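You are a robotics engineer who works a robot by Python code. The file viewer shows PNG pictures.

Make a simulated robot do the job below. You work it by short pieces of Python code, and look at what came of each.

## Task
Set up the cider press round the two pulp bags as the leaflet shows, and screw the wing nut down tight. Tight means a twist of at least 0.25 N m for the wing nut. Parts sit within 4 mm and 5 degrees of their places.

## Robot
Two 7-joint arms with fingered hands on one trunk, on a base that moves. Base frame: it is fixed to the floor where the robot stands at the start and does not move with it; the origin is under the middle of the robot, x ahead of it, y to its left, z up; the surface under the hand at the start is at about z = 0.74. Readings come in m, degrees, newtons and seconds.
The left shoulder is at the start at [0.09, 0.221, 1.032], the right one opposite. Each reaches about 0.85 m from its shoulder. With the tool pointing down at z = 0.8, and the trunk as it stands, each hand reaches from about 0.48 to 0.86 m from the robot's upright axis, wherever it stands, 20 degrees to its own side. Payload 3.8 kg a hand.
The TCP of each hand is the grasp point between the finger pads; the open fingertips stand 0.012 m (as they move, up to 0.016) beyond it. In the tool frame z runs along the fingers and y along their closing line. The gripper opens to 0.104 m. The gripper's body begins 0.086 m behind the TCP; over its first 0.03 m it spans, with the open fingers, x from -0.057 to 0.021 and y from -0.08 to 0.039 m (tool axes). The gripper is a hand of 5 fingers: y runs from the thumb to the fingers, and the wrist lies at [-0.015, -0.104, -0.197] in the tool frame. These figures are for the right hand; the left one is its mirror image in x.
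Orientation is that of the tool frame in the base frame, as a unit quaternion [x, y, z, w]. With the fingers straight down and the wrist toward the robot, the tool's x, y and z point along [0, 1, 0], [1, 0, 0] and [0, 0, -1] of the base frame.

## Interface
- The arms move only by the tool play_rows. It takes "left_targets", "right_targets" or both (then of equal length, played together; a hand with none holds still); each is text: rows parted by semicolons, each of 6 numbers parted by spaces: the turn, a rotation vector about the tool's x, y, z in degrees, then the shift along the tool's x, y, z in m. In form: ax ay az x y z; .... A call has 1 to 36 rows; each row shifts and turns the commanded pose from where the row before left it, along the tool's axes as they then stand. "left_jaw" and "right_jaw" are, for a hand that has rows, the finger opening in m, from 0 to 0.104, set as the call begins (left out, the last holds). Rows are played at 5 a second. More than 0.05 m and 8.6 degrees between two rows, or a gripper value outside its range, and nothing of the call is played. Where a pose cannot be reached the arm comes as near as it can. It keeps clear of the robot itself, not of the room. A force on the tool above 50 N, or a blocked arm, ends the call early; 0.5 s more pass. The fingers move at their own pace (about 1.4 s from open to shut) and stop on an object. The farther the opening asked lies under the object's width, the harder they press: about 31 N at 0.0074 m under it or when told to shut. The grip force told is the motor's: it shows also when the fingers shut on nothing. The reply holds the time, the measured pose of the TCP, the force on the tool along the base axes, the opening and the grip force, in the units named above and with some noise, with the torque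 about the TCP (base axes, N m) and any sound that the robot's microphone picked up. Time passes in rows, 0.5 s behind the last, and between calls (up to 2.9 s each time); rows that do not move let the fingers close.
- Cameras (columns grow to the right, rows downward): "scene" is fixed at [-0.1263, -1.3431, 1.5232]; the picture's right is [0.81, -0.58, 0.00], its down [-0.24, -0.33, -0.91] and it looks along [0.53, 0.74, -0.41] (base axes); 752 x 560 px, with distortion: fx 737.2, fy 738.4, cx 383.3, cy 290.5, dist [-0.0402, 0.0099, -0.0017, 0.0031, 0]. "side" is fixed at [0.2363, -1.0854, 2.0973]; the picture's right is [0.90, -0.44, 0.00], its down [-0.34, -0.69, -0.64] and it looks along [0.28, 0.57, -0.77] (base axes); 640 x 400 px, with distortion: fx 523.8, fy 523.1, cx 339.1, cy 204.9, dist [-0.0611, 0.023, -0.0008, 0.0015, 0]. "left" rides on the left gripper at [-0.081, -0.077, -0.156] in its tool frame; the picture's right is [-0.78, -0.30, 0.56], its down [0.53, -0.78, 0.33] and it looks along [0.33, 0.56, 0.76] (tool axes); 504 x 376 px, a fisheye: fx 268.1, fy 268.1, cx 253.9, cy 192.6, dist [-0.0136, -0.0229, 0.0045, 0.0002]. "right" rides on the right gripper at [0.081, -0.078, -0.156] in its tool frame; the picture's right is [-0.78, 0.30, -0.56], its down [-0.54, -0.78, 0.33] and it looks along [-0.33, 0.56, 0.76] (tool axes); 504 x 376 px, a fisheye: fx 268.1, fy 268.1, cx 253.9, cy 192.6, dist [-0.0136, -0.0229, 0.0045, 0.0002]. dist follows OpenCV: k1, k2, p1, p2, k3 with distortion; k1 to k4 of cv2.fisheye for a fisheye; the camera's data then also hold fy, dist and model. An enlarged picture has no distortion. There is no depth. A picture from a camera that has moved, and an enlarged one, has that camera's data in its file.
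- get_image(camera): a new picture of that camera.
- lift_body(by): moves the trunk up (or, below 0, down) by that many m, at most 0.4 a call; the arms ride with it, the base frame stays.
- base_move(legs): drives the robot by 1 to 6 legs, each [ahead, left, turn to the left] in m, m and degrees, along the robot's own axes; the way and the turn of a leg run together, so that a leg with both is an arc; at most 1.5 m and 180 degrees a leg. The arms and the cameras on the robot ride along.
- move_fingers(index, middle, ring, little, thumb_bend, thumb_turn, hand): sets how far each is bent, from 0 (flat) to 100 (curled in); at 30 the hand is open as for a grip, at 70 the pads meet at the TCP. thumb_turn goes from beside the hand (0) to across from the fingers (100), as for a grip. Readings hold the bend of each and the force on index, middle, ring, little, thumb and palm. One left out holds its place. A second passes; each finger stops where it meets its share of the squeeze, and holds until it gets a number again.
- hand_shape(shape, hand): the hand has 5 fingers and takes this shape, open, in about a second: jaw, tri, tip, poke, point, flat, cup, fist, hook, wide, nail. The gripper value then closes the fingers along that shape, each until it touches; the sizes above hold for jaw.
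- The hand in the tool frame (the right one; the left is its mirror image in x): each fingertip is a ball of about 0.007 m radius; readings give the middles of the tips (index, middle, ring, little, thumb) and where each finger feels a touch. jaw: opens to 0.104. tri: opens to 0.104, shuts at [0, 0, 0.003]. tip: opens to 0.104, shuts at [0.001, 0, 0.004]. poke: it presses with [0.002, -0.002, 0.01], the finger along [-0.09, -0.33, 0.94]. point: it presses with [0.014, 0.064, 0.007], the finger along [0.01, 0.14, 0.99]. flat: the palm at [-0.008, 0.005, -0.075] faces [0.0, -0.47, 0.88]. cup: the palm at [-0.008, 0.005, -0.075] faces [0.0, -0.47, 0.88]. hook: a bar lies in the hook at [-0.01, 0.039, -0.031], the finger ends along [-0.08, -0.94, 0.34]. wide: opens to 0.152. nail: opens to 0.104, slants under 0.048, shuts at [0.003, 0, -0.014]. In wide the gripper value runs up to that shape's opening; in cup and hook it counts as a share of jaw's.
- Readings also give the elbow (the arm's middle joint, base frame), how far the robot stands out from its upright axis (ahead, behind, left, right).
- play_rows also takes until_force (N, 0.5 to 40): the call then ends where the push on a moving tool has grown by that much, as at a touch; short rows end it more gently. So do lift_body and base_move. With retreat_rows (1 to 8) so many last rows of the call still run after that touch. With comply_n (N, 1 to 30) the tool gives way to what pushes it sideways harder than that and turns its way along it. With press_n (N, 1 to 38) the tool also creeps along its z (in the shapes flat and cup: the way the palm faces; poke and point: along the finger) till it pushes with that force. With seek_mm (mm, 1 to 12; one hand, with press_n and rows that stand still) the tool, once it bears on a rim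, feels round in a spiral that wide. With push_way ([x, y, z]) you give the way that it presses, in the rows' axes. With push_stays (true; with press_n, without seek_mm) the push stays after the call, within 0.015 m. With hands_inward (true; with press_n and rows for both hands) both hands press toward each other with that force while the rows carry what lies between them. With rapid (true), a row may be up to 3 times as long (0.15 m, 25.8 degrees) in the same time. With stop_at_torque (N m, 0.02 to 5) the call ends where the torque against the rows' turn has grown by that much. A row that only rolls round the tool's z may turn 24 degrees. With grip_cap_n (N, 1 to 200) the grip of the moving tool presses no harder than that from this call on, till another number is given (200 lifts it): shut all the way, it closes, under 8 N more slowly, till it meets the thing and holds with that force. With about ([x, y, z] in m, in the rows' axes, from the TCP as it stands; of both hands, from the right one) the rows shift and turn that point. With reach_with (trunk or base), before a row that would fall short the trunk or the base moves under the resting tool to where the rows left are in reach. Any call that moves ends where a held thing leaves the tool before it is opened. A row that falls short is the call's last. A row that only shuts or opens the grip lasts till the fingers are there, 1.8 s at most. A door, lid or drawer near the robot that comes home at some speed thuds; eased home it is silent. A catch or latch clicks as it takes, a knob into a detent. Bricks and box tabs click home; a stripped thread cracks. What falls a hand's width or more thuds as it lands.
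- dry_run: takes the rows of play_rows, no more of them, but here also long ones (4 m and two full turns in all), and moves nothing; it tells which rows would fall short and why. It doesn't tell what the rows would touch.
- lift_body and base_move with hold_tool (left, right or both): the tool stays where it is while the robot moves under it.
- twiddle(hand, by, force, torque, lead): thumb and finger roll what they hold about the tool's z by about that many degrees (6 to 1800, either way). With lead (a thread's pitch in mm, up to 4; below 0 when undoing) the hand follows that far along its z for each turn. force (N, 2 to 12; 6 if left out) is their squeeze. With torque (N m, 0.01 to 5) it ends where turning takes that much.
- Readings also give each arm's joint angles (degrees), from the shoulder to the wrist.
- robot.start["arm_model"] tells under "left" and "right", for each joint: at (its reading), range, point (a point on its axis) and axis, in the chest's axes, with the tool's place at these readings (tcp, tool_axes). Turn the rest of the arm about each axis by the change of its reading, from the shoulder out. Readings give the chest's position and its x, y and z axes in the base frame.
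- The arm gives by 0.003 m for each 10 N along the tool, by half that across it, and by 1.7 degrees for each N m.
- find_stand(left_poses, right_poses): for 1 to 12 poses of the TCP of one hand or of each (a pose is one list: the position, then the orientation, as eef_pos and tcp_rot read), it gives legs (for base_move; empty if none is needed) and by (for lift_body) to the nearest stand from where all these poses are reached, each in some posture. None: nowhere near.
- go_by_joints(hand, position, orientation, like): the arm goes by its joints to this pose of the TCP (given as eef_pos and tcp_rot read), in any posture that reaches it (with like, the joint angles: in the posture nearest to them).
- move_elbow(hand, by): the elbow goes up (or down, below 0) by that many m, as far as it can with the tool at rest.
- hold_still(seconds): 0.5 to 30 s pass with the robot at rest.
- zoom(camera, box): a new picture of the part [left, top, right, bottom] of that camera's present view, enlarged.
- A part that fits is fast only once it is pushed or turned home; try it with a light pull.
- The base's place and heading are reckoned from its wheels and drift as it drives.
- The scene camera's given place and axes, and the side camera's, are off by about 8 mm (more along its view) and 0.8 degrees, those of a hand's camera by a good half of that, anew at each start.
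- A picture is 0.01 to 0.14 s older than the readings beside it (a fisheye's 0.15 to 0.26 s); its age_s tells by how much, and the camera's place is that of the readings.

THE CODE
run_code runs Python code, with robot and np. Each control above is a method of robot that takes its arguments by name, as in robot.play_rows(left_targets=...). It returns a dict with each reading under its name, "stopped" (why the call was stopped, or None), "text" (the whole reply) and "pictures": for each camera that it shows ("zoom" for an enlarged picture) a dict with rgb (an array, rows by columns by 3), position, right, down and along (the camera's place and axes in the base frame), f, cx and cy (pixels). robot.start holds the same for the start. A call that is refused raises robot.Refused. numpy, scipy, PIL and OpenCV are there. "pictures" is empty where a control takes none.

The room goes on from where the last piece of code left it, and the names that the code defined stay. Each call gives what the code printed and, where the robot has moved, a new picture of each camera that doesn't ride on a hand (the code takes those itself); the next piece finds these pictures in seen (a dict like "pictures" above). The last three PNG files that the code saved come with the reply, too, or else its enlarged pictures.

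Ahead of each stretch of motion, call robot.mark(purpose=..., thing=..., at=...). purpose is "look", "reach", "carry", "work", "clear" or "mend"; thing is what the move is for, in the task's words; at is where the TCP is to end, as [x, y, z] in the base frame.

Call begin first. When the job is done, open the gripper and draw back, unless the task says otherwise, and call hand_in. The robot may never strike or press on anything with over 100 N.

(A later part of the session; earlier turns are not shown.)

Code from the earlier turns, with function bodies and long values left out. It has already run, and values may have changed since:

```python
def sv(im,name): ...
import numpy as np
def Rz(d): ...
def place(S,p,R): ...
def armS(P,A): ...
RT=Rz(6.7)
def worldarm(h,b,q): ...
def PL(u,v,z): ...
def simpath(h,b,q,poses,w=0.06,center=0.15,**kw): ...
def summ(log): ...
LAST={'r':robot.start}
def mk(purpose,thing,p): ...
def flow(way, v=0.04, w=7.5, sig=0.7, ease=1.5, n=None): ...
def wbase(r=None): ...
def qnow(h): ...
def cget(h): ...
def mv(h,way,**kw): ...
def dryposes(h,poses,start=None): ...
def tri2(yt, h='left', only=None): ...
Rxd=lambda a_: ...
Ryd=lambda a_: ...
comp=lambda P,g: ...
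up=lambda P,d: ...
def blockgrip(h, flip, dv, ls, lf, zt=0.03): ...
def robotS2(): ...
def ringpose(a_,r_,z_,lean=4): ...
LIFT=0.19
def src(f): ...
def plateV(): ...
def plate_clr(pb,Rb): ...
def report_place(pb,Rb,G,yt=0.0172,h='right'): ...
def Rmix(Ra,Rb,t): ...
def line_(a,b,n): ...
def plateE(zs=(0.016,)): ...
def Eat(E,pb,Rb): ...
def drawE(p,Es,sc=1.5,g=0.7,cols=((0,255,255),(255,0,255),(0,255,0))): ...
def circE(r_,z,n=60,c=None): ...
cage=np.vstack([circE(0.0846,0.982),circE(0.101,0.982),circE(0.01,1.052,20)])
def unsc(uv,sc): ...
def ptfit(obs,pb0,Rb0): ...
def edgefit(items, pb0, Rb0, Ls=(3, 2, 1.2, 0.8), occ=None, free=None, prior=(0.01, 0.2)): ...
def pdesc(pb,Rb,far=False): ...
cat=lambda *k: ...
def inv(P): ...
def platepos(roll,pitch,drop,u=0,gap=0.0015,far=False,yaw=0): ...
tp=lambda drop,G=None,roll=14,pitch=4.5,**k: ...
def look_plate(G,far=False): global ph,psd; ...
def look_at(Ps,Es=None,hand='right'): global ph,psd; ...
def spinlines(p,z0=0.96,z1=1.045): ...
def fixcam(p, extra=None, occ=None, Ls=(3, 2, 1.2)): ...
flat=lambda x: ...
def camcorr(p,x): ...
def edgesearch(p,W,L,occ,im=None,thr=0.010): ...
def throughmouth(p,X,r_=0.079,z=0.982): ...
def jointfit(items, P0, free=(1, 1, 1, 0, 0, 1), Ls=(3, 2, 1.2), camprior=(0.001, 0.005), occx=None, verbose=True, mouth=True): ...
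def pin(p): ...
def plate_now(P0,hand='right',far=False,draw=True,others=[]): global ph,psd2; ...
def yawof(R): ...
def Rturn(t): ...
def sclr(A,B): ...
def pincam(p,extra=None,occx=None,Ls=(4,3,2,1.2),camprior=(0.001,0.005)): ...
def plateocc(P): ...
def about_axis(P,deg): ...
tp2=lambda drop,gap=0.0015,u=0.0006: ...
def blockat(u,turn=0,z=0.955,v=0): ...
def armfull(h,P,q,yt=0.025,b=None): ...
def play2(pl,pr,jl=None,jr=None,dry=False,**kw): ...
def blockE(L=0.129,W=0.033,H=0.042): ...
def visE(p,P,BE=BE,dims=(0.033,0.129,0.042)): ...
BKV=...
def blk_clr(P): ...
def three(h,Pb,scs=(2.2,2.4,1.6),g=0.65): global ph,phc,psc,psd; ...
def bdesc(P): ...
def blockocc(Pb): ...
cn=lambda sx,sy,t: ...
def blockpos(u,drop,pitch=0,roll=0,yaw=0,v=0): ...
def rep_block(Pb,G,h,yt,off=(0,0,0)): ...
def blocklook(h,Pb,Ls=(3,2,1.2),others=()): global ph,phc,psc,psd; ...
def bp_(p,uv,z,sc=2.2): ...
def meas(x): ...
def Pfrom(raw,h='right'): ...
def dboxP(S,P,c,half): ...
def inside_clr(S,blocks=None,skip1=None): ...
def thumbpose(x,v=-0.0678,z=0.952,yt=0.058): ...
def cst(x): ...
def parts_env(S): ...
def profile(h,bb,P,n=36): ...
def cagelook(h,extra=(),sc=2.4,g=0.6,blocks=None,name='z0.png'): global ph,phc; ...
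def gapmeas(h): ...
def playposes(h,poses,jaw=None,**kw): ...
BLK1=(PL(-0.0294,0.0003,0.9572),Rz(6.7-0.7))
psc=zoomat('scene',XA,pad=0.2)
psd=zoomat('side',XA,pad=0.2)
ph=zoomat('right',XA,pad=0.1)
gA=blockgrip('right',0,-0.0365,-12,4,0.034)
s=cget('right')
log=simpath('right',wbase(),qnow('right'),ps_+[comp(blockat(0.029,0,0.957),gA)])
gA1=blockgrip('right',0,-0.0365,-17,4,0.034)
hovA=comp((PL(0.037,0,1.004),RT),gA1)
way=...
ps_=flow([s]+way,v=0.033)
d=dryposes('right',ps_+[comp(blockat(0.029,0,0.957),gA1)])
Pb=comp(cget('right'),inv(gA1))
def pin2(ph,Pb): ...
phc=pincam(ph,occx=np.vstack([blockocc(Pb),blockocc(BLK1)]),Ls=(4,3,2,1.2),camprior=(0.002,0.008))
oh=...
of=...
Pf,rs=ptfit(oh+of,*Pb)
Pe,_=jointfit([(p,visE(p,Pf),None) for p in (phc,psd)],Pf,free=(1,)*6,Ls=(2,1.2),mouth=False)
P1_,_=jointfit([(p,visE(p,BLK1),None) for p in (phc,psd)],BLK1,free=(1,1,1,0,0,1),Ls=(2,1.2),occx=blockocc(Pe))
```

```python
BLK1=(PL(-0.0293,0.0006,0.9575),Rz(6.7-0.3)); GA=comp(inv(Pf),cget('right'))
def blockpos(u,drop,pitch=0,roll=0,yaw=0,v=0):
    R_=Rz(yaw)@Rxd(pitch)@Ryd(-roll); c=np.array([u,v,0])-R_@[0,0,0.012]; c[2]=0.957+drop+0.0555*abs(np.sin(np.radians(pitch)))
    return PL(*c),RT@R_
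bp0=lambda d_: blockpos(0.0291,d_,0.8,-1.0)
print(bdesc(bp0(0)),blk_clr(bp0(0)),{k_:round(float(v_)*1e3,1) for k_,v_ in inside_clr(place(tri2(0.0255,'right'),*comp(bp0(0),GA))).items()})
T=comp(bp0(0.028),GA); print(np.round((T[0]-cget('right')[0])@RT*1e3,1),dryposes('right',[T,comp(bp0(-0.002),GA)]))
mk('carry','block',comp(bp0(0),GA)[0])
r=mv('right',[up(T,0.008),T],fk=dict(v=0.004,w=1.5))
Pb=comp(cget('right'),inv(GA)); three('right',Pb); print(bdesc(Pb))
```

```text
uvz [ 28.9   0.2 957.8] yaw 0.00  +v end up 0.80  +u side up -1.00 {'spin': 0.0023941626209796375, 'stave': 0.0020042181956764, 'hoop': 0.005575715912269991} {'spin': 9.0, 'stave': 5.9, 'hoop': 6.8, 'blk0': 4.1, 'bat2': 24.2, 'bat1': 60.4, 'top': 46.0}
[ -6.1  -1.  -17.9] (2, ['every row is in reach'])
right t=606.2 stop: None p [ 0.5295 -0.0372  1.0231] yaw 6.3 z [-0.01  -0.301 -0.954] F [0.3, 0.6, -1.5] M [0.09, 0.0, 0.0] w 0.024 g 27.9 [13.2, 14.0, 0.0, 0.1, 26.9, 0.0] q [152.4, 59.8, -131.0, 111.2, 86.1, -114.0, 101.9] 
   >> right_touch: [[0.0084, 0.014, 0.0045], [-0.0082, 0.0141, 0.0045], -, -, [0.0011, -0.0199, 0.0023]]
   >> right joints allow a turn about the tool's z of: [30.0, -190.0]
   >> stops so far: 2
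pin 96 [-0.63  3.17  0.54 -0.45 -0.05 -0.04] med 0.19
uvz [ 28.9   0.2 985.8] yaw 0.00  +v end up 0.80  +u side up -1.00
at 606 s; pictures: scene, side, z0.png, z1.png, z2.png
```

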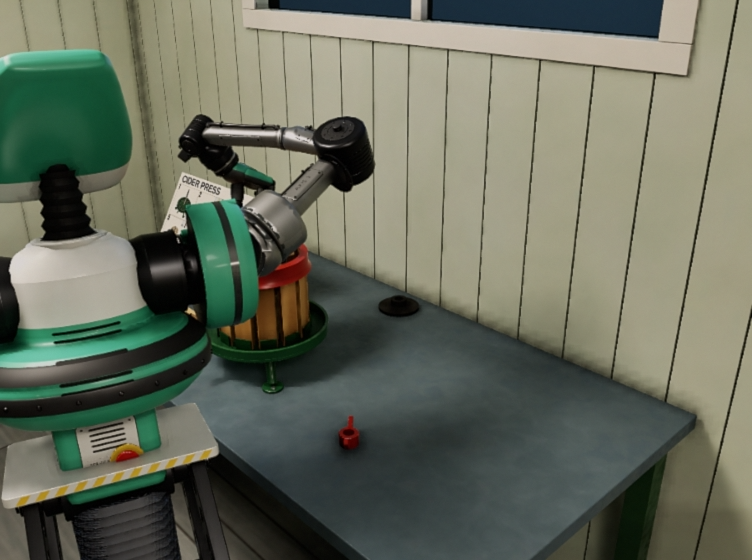

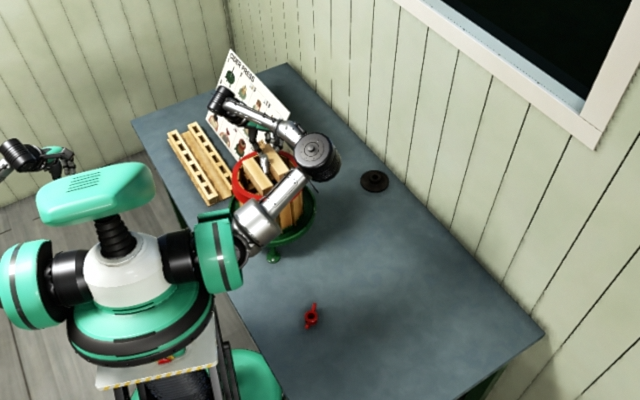

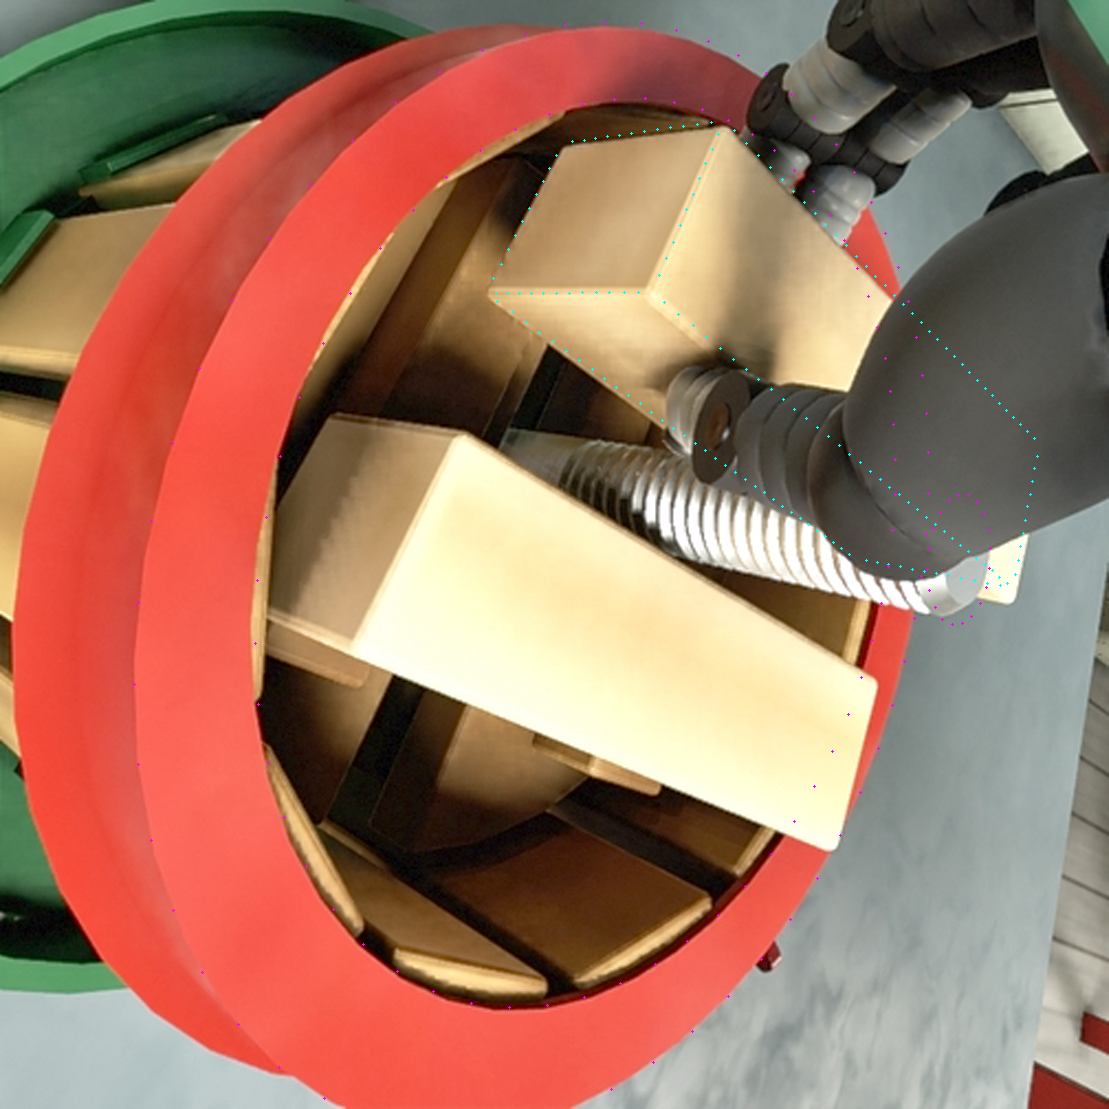

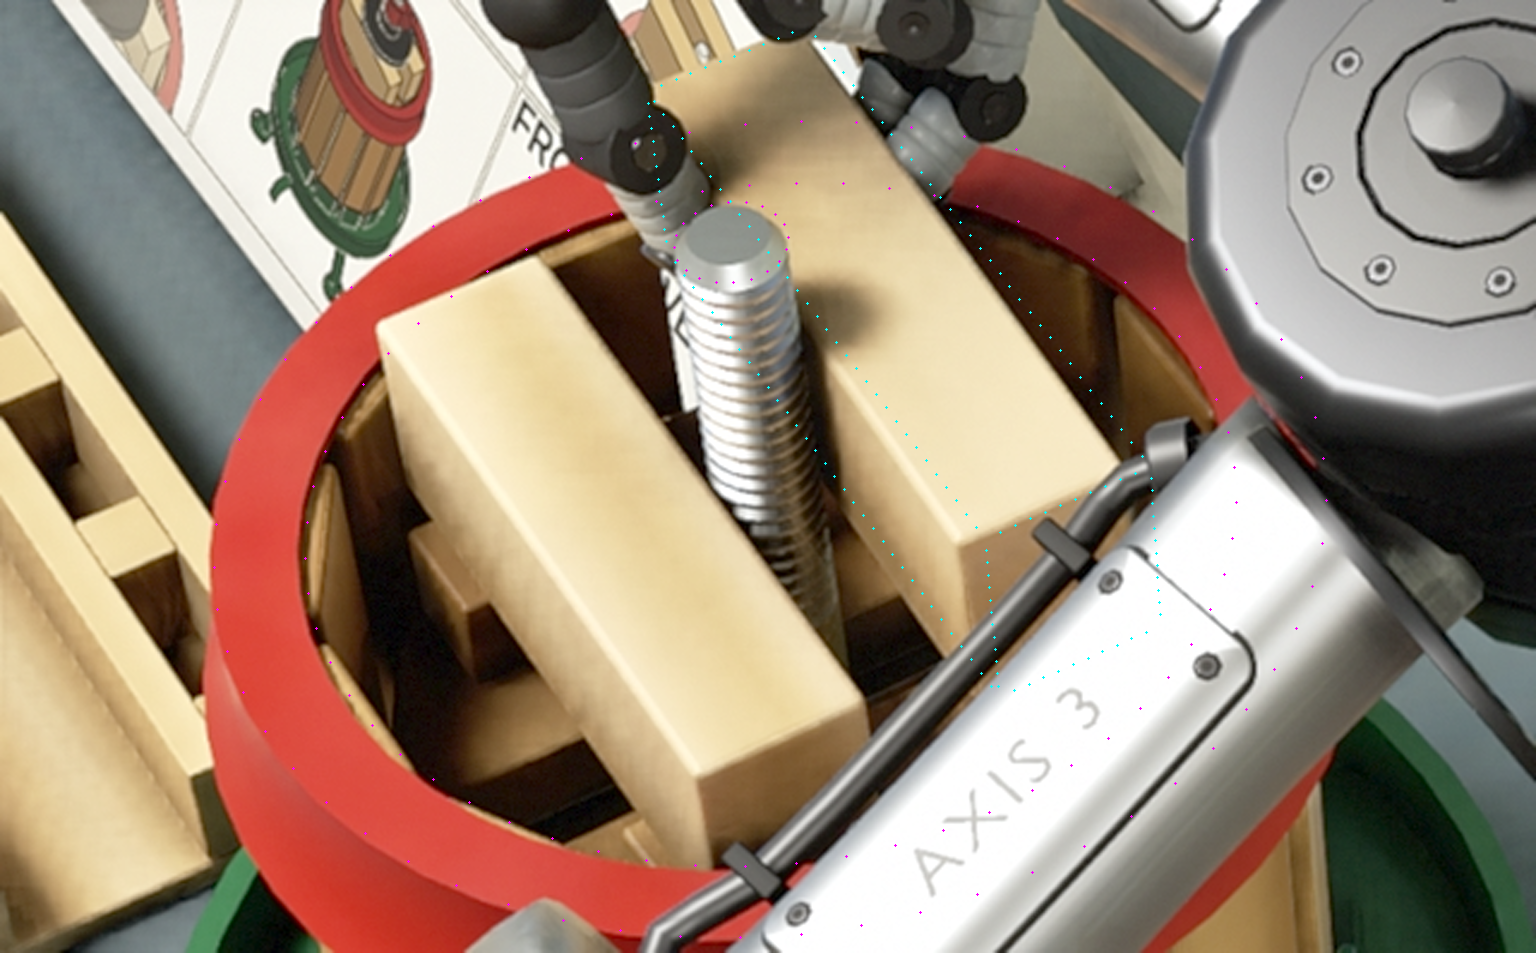

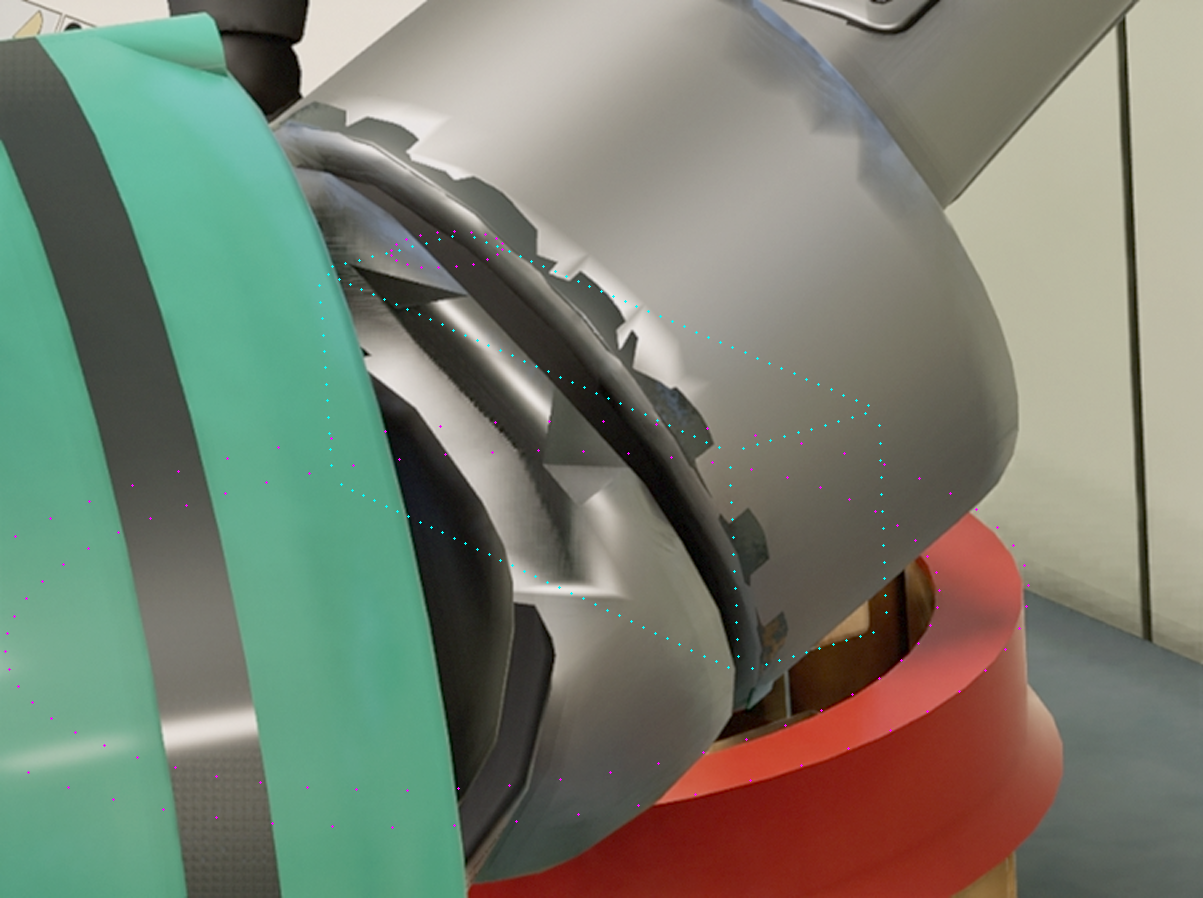

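```python
import inspect
obs=[(psd,cn(-1,-1,1),unsc((961,543),2.4))]+[(phc,c_,unsc(uv,2.2)) for c_,uv in [(cn(1,1,1),(727,126)),(cn(-1,1,1),(650,292)),(cn(-1,1,0),(489,294)),(cn(1,1,0),(566,147)),(cn(-1,-1,1),(1013,603))]]
Pe,res=ptfit(obs,*Pb); print(bdesc(Pb)); print(bdesc(Pe)); print(res); print({k_:round(v_*1e3,1) for k_,v_ in blk_clr(Pe).items()})
for i,(p,sc) in enumerate(zip((phc,psd,psc),(2.2,2.4,1.6))): sv(drawE(p,[Eat(visE(p,Pe),*Pe),cage],sc=sc,g=0.65),'z%d.png'%i)
```

```text
uvz [ 28.9   0.2 985.8] yaw 0.00  +v end up 0.80  +u side up -1.00
uvz [ 26.6   0.2 986.8] yaw -1.65  +v end up 0.51  +u side up -0.81
[[ 0.2 -0.7]
 [-0.4  0.3]
 [ 0.3 -0. ]
 [ 0.1 -0.3]
 [ 0.3  0.4]
 [-0.7  0.2]]
{'spin': 0.2, 'stave': 8.0, 'hoop': 7.7}
at 606 s; pictures: z0.png, z1.png, z2.png
```

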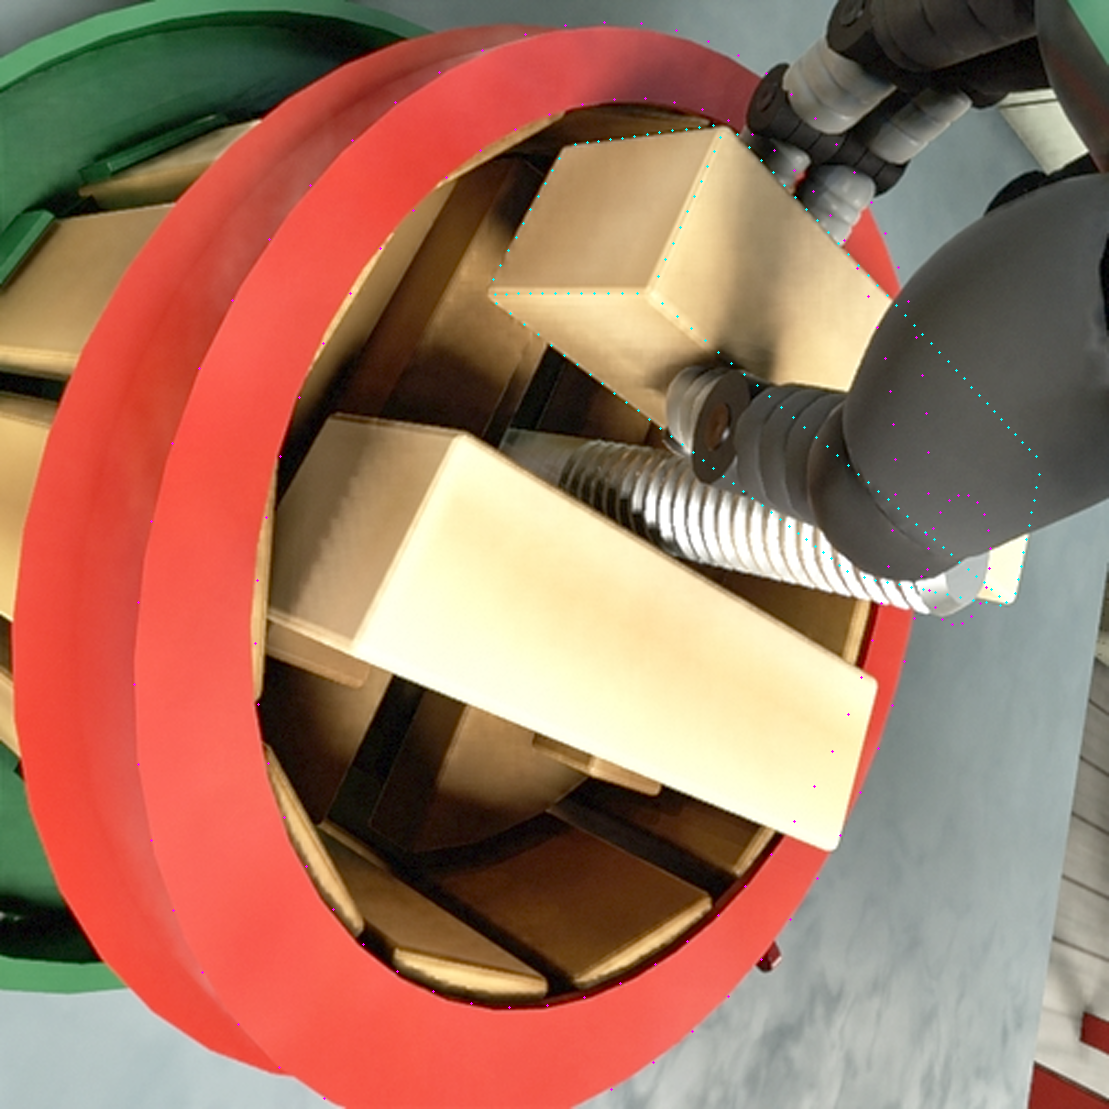

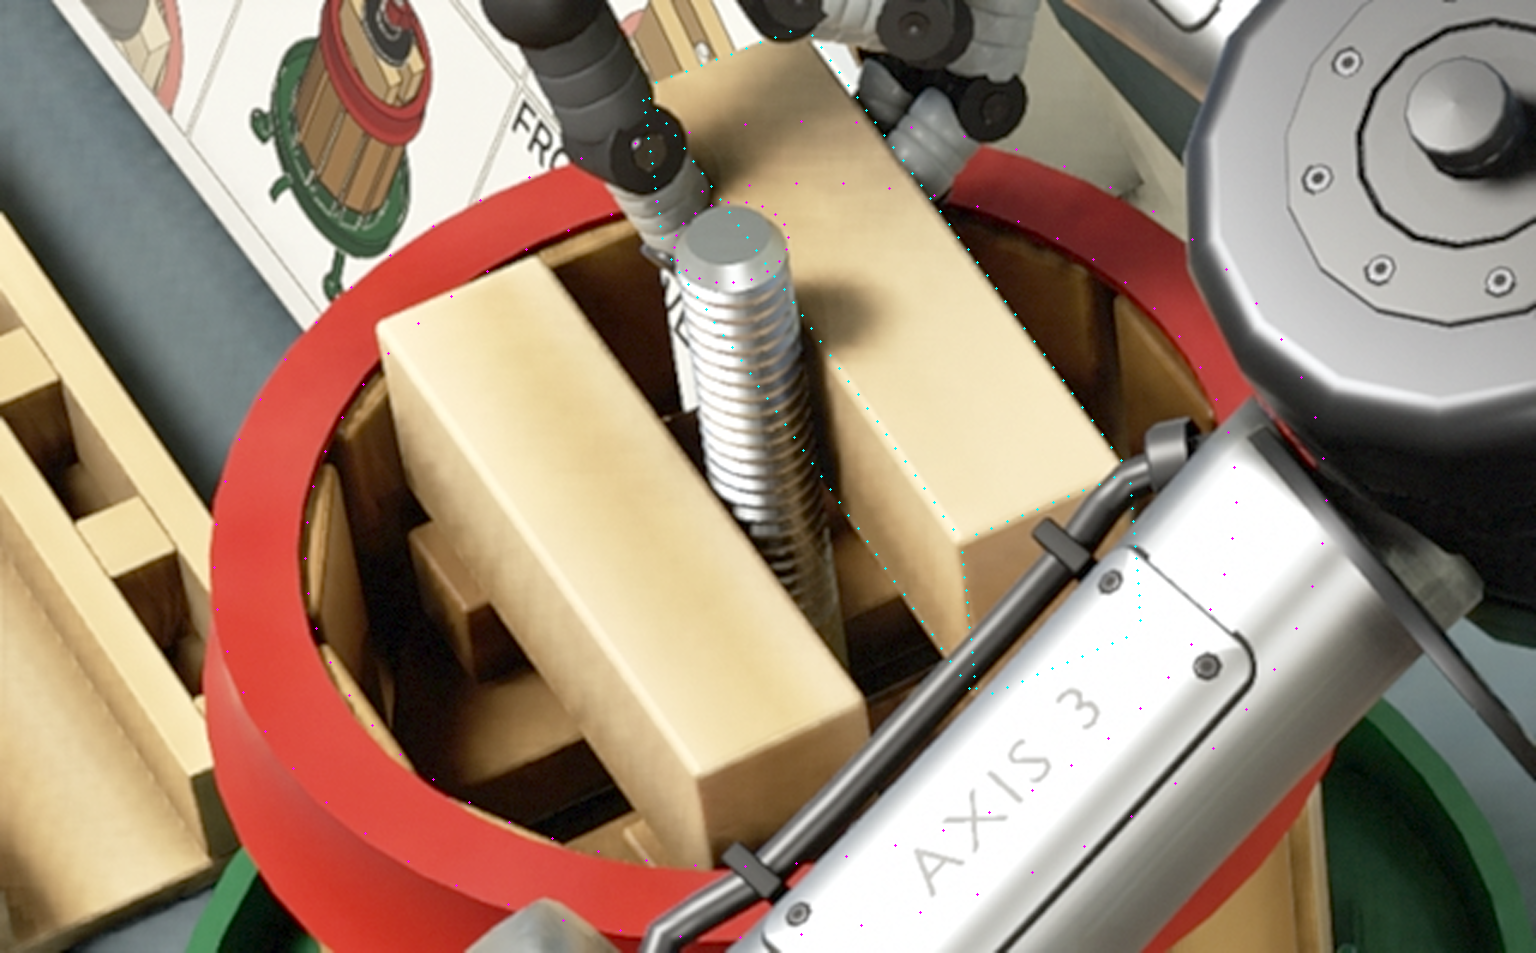

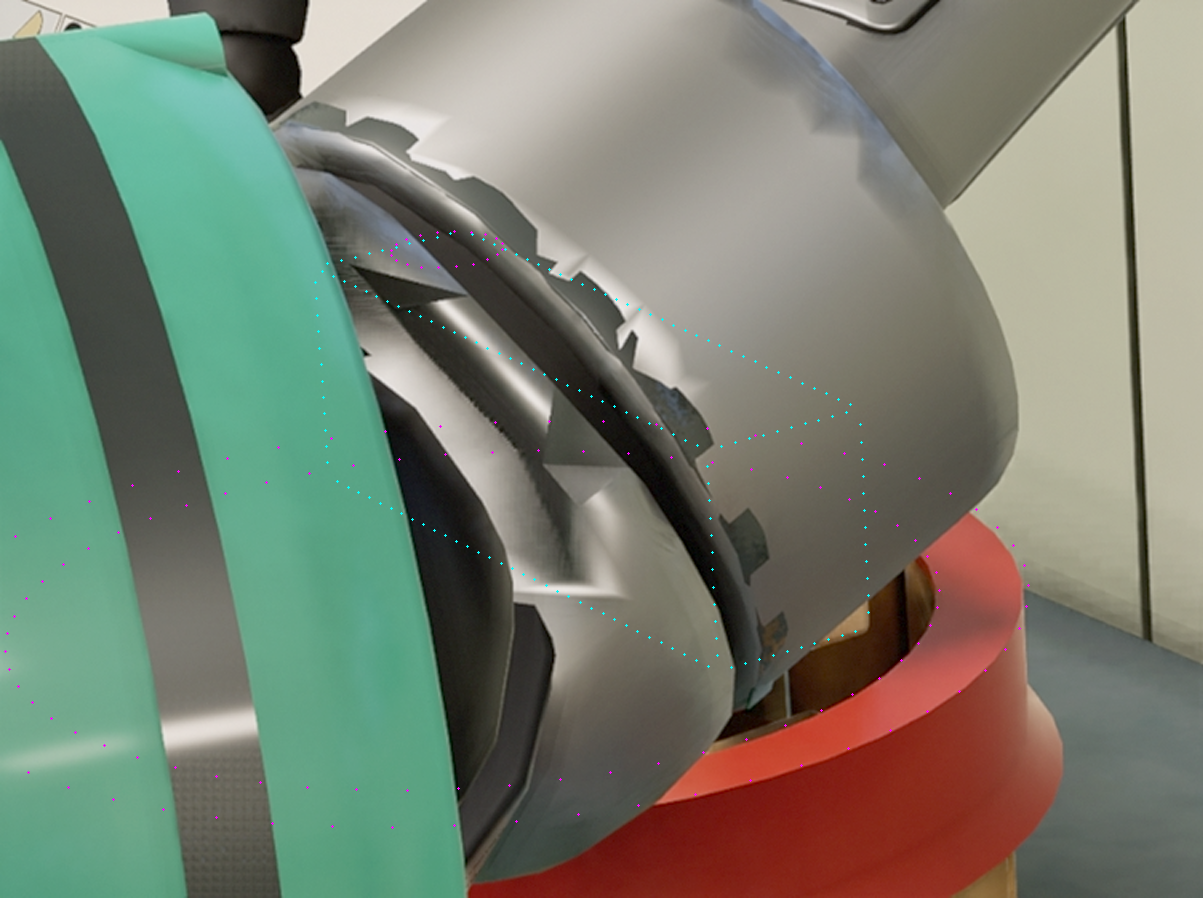

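```python
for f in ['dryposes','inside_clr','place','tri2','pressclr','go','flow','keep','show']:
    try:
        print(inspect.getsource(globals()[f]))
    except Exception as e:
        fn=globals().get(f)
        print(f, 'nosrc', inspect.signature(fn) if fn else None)
GA2=comp(inv(cget('right')),Pe)
print(LAST['r']['text'])
```

```text
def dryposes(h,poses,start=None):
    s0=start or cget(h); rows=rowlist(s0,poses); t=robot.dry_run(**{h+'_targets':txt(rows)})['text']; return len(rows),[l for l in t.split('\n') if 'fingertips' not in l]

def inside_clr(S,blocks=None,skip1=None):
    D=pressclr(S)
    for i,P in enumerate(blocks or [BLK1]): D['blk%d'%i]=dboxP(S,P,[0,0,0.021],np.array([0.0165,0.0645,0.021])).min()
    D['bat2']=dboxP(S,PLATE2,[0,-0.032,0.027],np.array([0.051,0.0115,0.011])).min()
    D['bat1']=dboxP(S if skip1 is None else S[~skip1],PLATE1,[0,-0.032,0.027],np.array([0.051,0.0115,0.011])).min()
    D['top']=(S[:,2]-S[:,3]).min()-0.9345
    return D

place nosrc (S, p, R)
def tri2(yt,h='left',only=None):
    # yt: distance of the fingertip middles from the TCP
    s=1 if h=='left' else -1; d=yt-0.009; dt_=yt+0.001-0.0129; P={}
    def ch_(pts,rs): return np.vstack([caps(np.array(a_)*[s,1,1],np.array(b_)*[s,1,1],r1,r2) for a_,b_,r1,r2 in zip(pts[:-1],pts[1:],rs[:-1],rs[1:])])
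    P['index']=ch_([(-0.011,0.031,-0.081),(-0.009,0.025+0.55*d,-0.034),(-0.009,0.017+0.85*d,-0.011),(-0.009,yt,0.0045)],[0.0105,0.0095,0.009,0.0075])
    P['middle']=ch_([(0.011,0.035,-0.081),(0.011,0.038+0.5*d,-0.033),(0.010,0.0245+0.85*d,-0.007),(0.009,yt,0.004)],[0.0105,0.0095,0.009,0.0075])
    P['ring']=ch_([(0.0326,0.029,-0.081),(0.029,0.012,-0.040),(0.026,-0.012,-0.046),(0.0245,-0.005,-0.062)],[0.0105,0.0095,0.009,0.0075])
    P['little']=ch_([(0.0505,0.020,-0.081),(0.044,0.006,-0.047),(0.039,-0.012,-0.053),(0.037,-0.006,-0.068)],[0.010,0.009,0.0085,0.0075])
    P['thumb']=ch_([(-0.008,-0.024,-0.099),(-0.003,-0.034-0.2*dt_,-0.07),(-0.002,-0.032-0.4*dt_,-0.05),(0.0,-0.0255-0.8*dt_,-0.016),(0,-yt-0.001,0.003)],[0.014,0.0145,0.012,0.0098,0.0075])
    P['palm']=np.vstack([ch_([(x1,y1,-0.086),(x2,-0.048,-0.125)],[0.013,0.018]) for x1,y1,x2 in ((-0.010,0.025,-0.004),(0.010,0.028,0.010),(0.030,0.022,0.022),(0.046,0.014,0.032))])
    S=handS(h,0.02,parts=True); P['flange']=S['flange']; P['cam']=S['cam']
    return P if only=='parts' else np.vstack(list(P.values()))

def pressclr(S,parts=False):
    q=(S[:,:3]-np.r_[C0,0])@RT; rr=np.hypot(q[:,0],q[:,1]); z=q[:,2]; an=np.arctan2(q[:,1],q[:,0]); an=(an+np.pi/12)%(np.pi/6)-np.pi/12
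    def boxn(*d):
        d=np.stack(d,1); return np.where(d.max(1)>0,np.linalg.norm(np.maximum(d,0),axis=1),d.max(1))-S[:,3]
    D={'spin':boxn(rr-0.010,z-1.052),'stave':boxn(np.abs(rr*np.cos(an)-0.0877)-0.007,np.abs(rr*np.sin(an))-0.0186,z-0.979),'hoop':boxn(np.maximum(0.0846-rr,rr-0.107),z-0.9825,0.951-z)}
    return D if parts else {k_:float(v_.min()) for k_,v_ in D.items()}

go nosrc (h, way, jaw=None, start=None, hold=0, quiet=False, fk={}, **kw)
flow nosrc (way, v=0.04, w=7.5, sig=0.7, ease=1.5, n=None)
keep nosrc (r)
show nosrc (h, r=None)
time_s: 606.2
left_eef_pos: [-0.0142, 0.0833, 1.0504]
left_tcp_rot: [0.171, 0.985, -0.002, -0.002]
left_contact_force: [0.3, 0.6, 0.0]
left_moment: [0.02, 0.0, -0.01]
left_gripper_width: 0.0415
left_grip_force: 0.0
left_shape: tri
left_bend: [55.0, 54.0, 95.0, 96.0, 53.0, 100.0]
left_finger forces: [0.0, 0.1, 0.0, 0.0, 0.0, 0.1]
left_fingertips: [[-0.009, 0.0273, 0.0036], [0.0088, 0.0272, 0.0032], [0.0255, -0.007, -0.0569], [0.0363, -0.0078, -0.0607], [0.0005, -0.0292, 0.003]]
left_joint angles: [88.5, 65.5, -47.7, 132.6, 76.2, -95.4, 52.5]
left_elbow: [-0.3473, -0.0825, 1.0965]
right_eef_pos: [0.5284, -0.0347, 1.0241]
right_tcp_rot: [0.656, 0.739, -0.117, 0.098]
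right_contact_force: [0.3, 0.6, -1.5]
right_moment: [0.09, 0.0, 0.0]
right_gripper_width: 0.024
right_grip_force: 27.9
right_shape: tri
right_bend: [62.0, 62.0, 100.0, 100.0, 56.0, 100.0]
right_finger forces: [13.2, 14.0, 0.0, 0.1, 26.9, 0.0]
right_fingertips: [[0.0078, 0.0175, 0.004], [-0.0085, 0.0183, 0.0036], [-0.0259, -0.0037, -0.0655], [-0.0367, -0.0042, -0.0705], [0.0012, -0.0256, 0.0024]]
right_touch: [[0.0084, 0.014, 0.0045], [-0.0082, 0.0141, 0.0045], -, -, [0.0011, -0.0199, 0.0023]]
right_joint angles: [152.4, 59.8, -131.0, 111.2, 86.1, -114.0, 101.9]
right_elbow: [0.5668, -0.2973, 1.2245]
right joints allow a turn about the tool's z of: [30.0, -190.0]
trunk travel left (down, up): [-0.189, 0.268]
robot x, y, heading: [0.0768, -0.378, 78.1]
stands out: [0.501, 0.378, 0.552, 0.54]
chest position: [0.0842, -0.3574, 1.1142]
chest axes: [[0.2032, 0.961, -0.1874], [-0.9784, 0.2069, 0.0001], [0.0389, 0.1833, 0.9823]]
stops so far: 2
at 606 s; pictures: none, as the robot has not moved
```

```python
GA=GA2
hp=lambda d_: comp(bp0(d_),inv(GA))
poses=[hp(0.0285),hp(0.02),hp(0.012),hp(0.006),hp(0.0)]
print(dryposes('right',poses))
for d_ in (0.0285,0.012,0.0,-0.002):
    P=hp(d_); 
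    for yt in (0.0215,0.0255):
        parts=tri2(yt,'right','parts')
        print(d_,yt,np.round(P[0],4),{k:{k_:round(v_*1e3,1) for k_,v_ in inside_clr(place(S,*P)).items() if v_<0.008} for k,S in parts.items() if k in ('index','middle','thumb','ring','little')})
    print({k_:round(v_*1e3,1) for k_,v_ in blk_clr(bp0(d_)).items()})
```

```text
(5, ['every row is in reach'])
0.0285 0.0215 [ 0.5309 -0.0367  1.0236] {'index': {}, 'middle': {}, 'ring': {}, 'little': {}, 'thumb': {}}
0.0285 0.0255 [ 0.5309 -0.0367  1.0236] {'index': {}, 'middle': {}, 'ring': {}, 'little': {}, 'thumb': {}}
{'spin': 2.4, 'stave': 6.5, 'hoop': 6.4}
0.012 0.0215 [ 0.5309 -0.0367  1.0071] {'index': {}, 'middle': {}, 'ring': {}, 'little': {}, 'thumb': {}}
0.012 0.0255 [ 0.5309 -0.0367  1.0071] {'index': {}, 'middle': {}, 'ring': {}, 'little': {}, 'thumb': {}}
{'spin': 2.4, 'stave': 2.0, 'hoop': 5.6}
0.0 0.0215 [ 0.5309 -0.0367  0.9951] {'index': {'stave': 7.2, 'hoop': 7.7}, 'middle': {}, 'ring': {}, 'little': {}, 'thumb': {'blk0': np.float64(7.6)}}
0.0 0.0255 [ 0.5309 -0.0367  0.9951] {'index': {'stave': 4.4, 'hoop': 5.3}, 'middle': {}, 'ring': {}, 'little': {}, 'thumb': {'blk0': np.float64(4.8)}}
{'spin': 2.4, 'stave': 2.0, 'hoop': 5.6}
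-0.002 0.0215 [ 0.5309 -0.0367  0.9931] {'index': {'stave': 6.2, 'hoop': 6.6}, 'middle': {}, 'ring': {}, 'little': {}, 'thumb': {'blk0': np.float64(6.4)}}
-0.002 0.0255 [ 0.5309 -0.0367  0.9931] {'index': {'stave': 3.1, 'hoop': 4.0}, 'middle': {}, 'ring': {}, 'little': {}, 'thumb': {'blk0': np.float64(3.7)}}
{'spin': 2.4, 'stave': 2.0, 'hoop': 5.3}
at 606 s; pictures: scene, side
```

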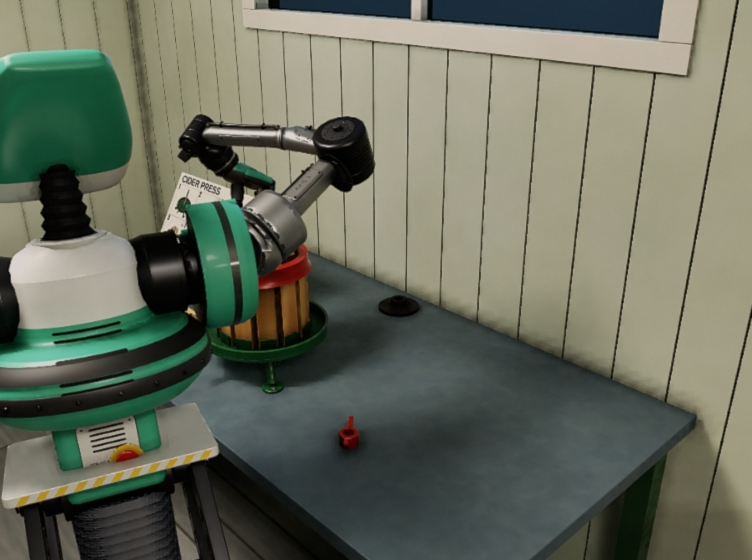

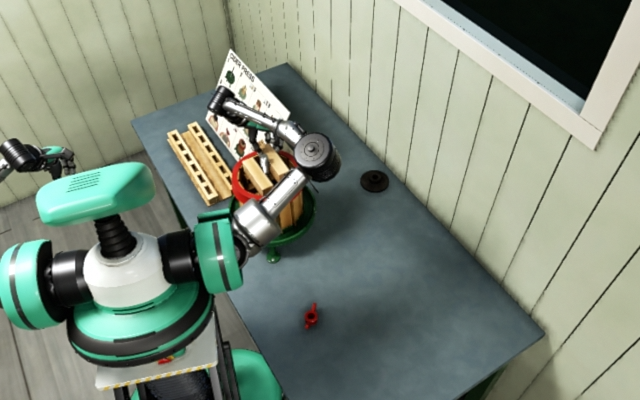

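```python
poses=[hp(0.027),hp(0.022),hp(0.017),hp(0.012),hp(0.008),hp(0.004),hp(0.001),hp(-0.002)]
mk('carry','block',poses[-1][0])
r=playposes('right',poses,until_force=3)
print(r['stopped'])
Pb=comp(cget('right'),GA); print(bdesc(Pb))
three('right',Pb)
```

```text
right t=608.6 stop: stopped in row 8 (right hand): the force on the tool changed by as much as was asked; the commanded pose now lies on the row's line, as far along as the tool got p [ 0.5314 -0.0375  0.9945] yaw 8.0 z [ 0.004 -0.294 -0.956] F [0.3, -0.5, -1.3] M [0.0, 0.0, -0.01] w 0.0231 g 28.3 [12.8, 13.7, 0.0, 0.0, 26.4, 0.1] q [149.8, 61.7, -131.9, 113.9, 82.7, -111.3, 103.1] 
   >> right_touch: [[0.0082, 0.014, 0.0041], [-0.009, 0.0142, 0.0048], -, -, [0.0, -0.0202, 0.0028]]
   >> right joints allow a turn about the tool's z of: [40.0, -200.0]
   >> stops so far: 2
   >> stopped in row 8 (right hand): the force on the tool changed by as much as was asked; the commanded pose now lies on the row's line, as far along as the tool got
stopped in row 8 (right hand): the force on the tool changed by as much as was asked; the commanded pose now lies on the row's line, as far along as the tool got
uvz [ 28.5  -0.3 956.5] yaw -0.02  +v end up 0.81  +u side up -1.00
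pin 74 [-1.41  2.63  1.49 -0.13 -0.18 -0.05] med 0.18
at 609 s; pictures: scene, side, z0.png, z1.png, z2.png
```

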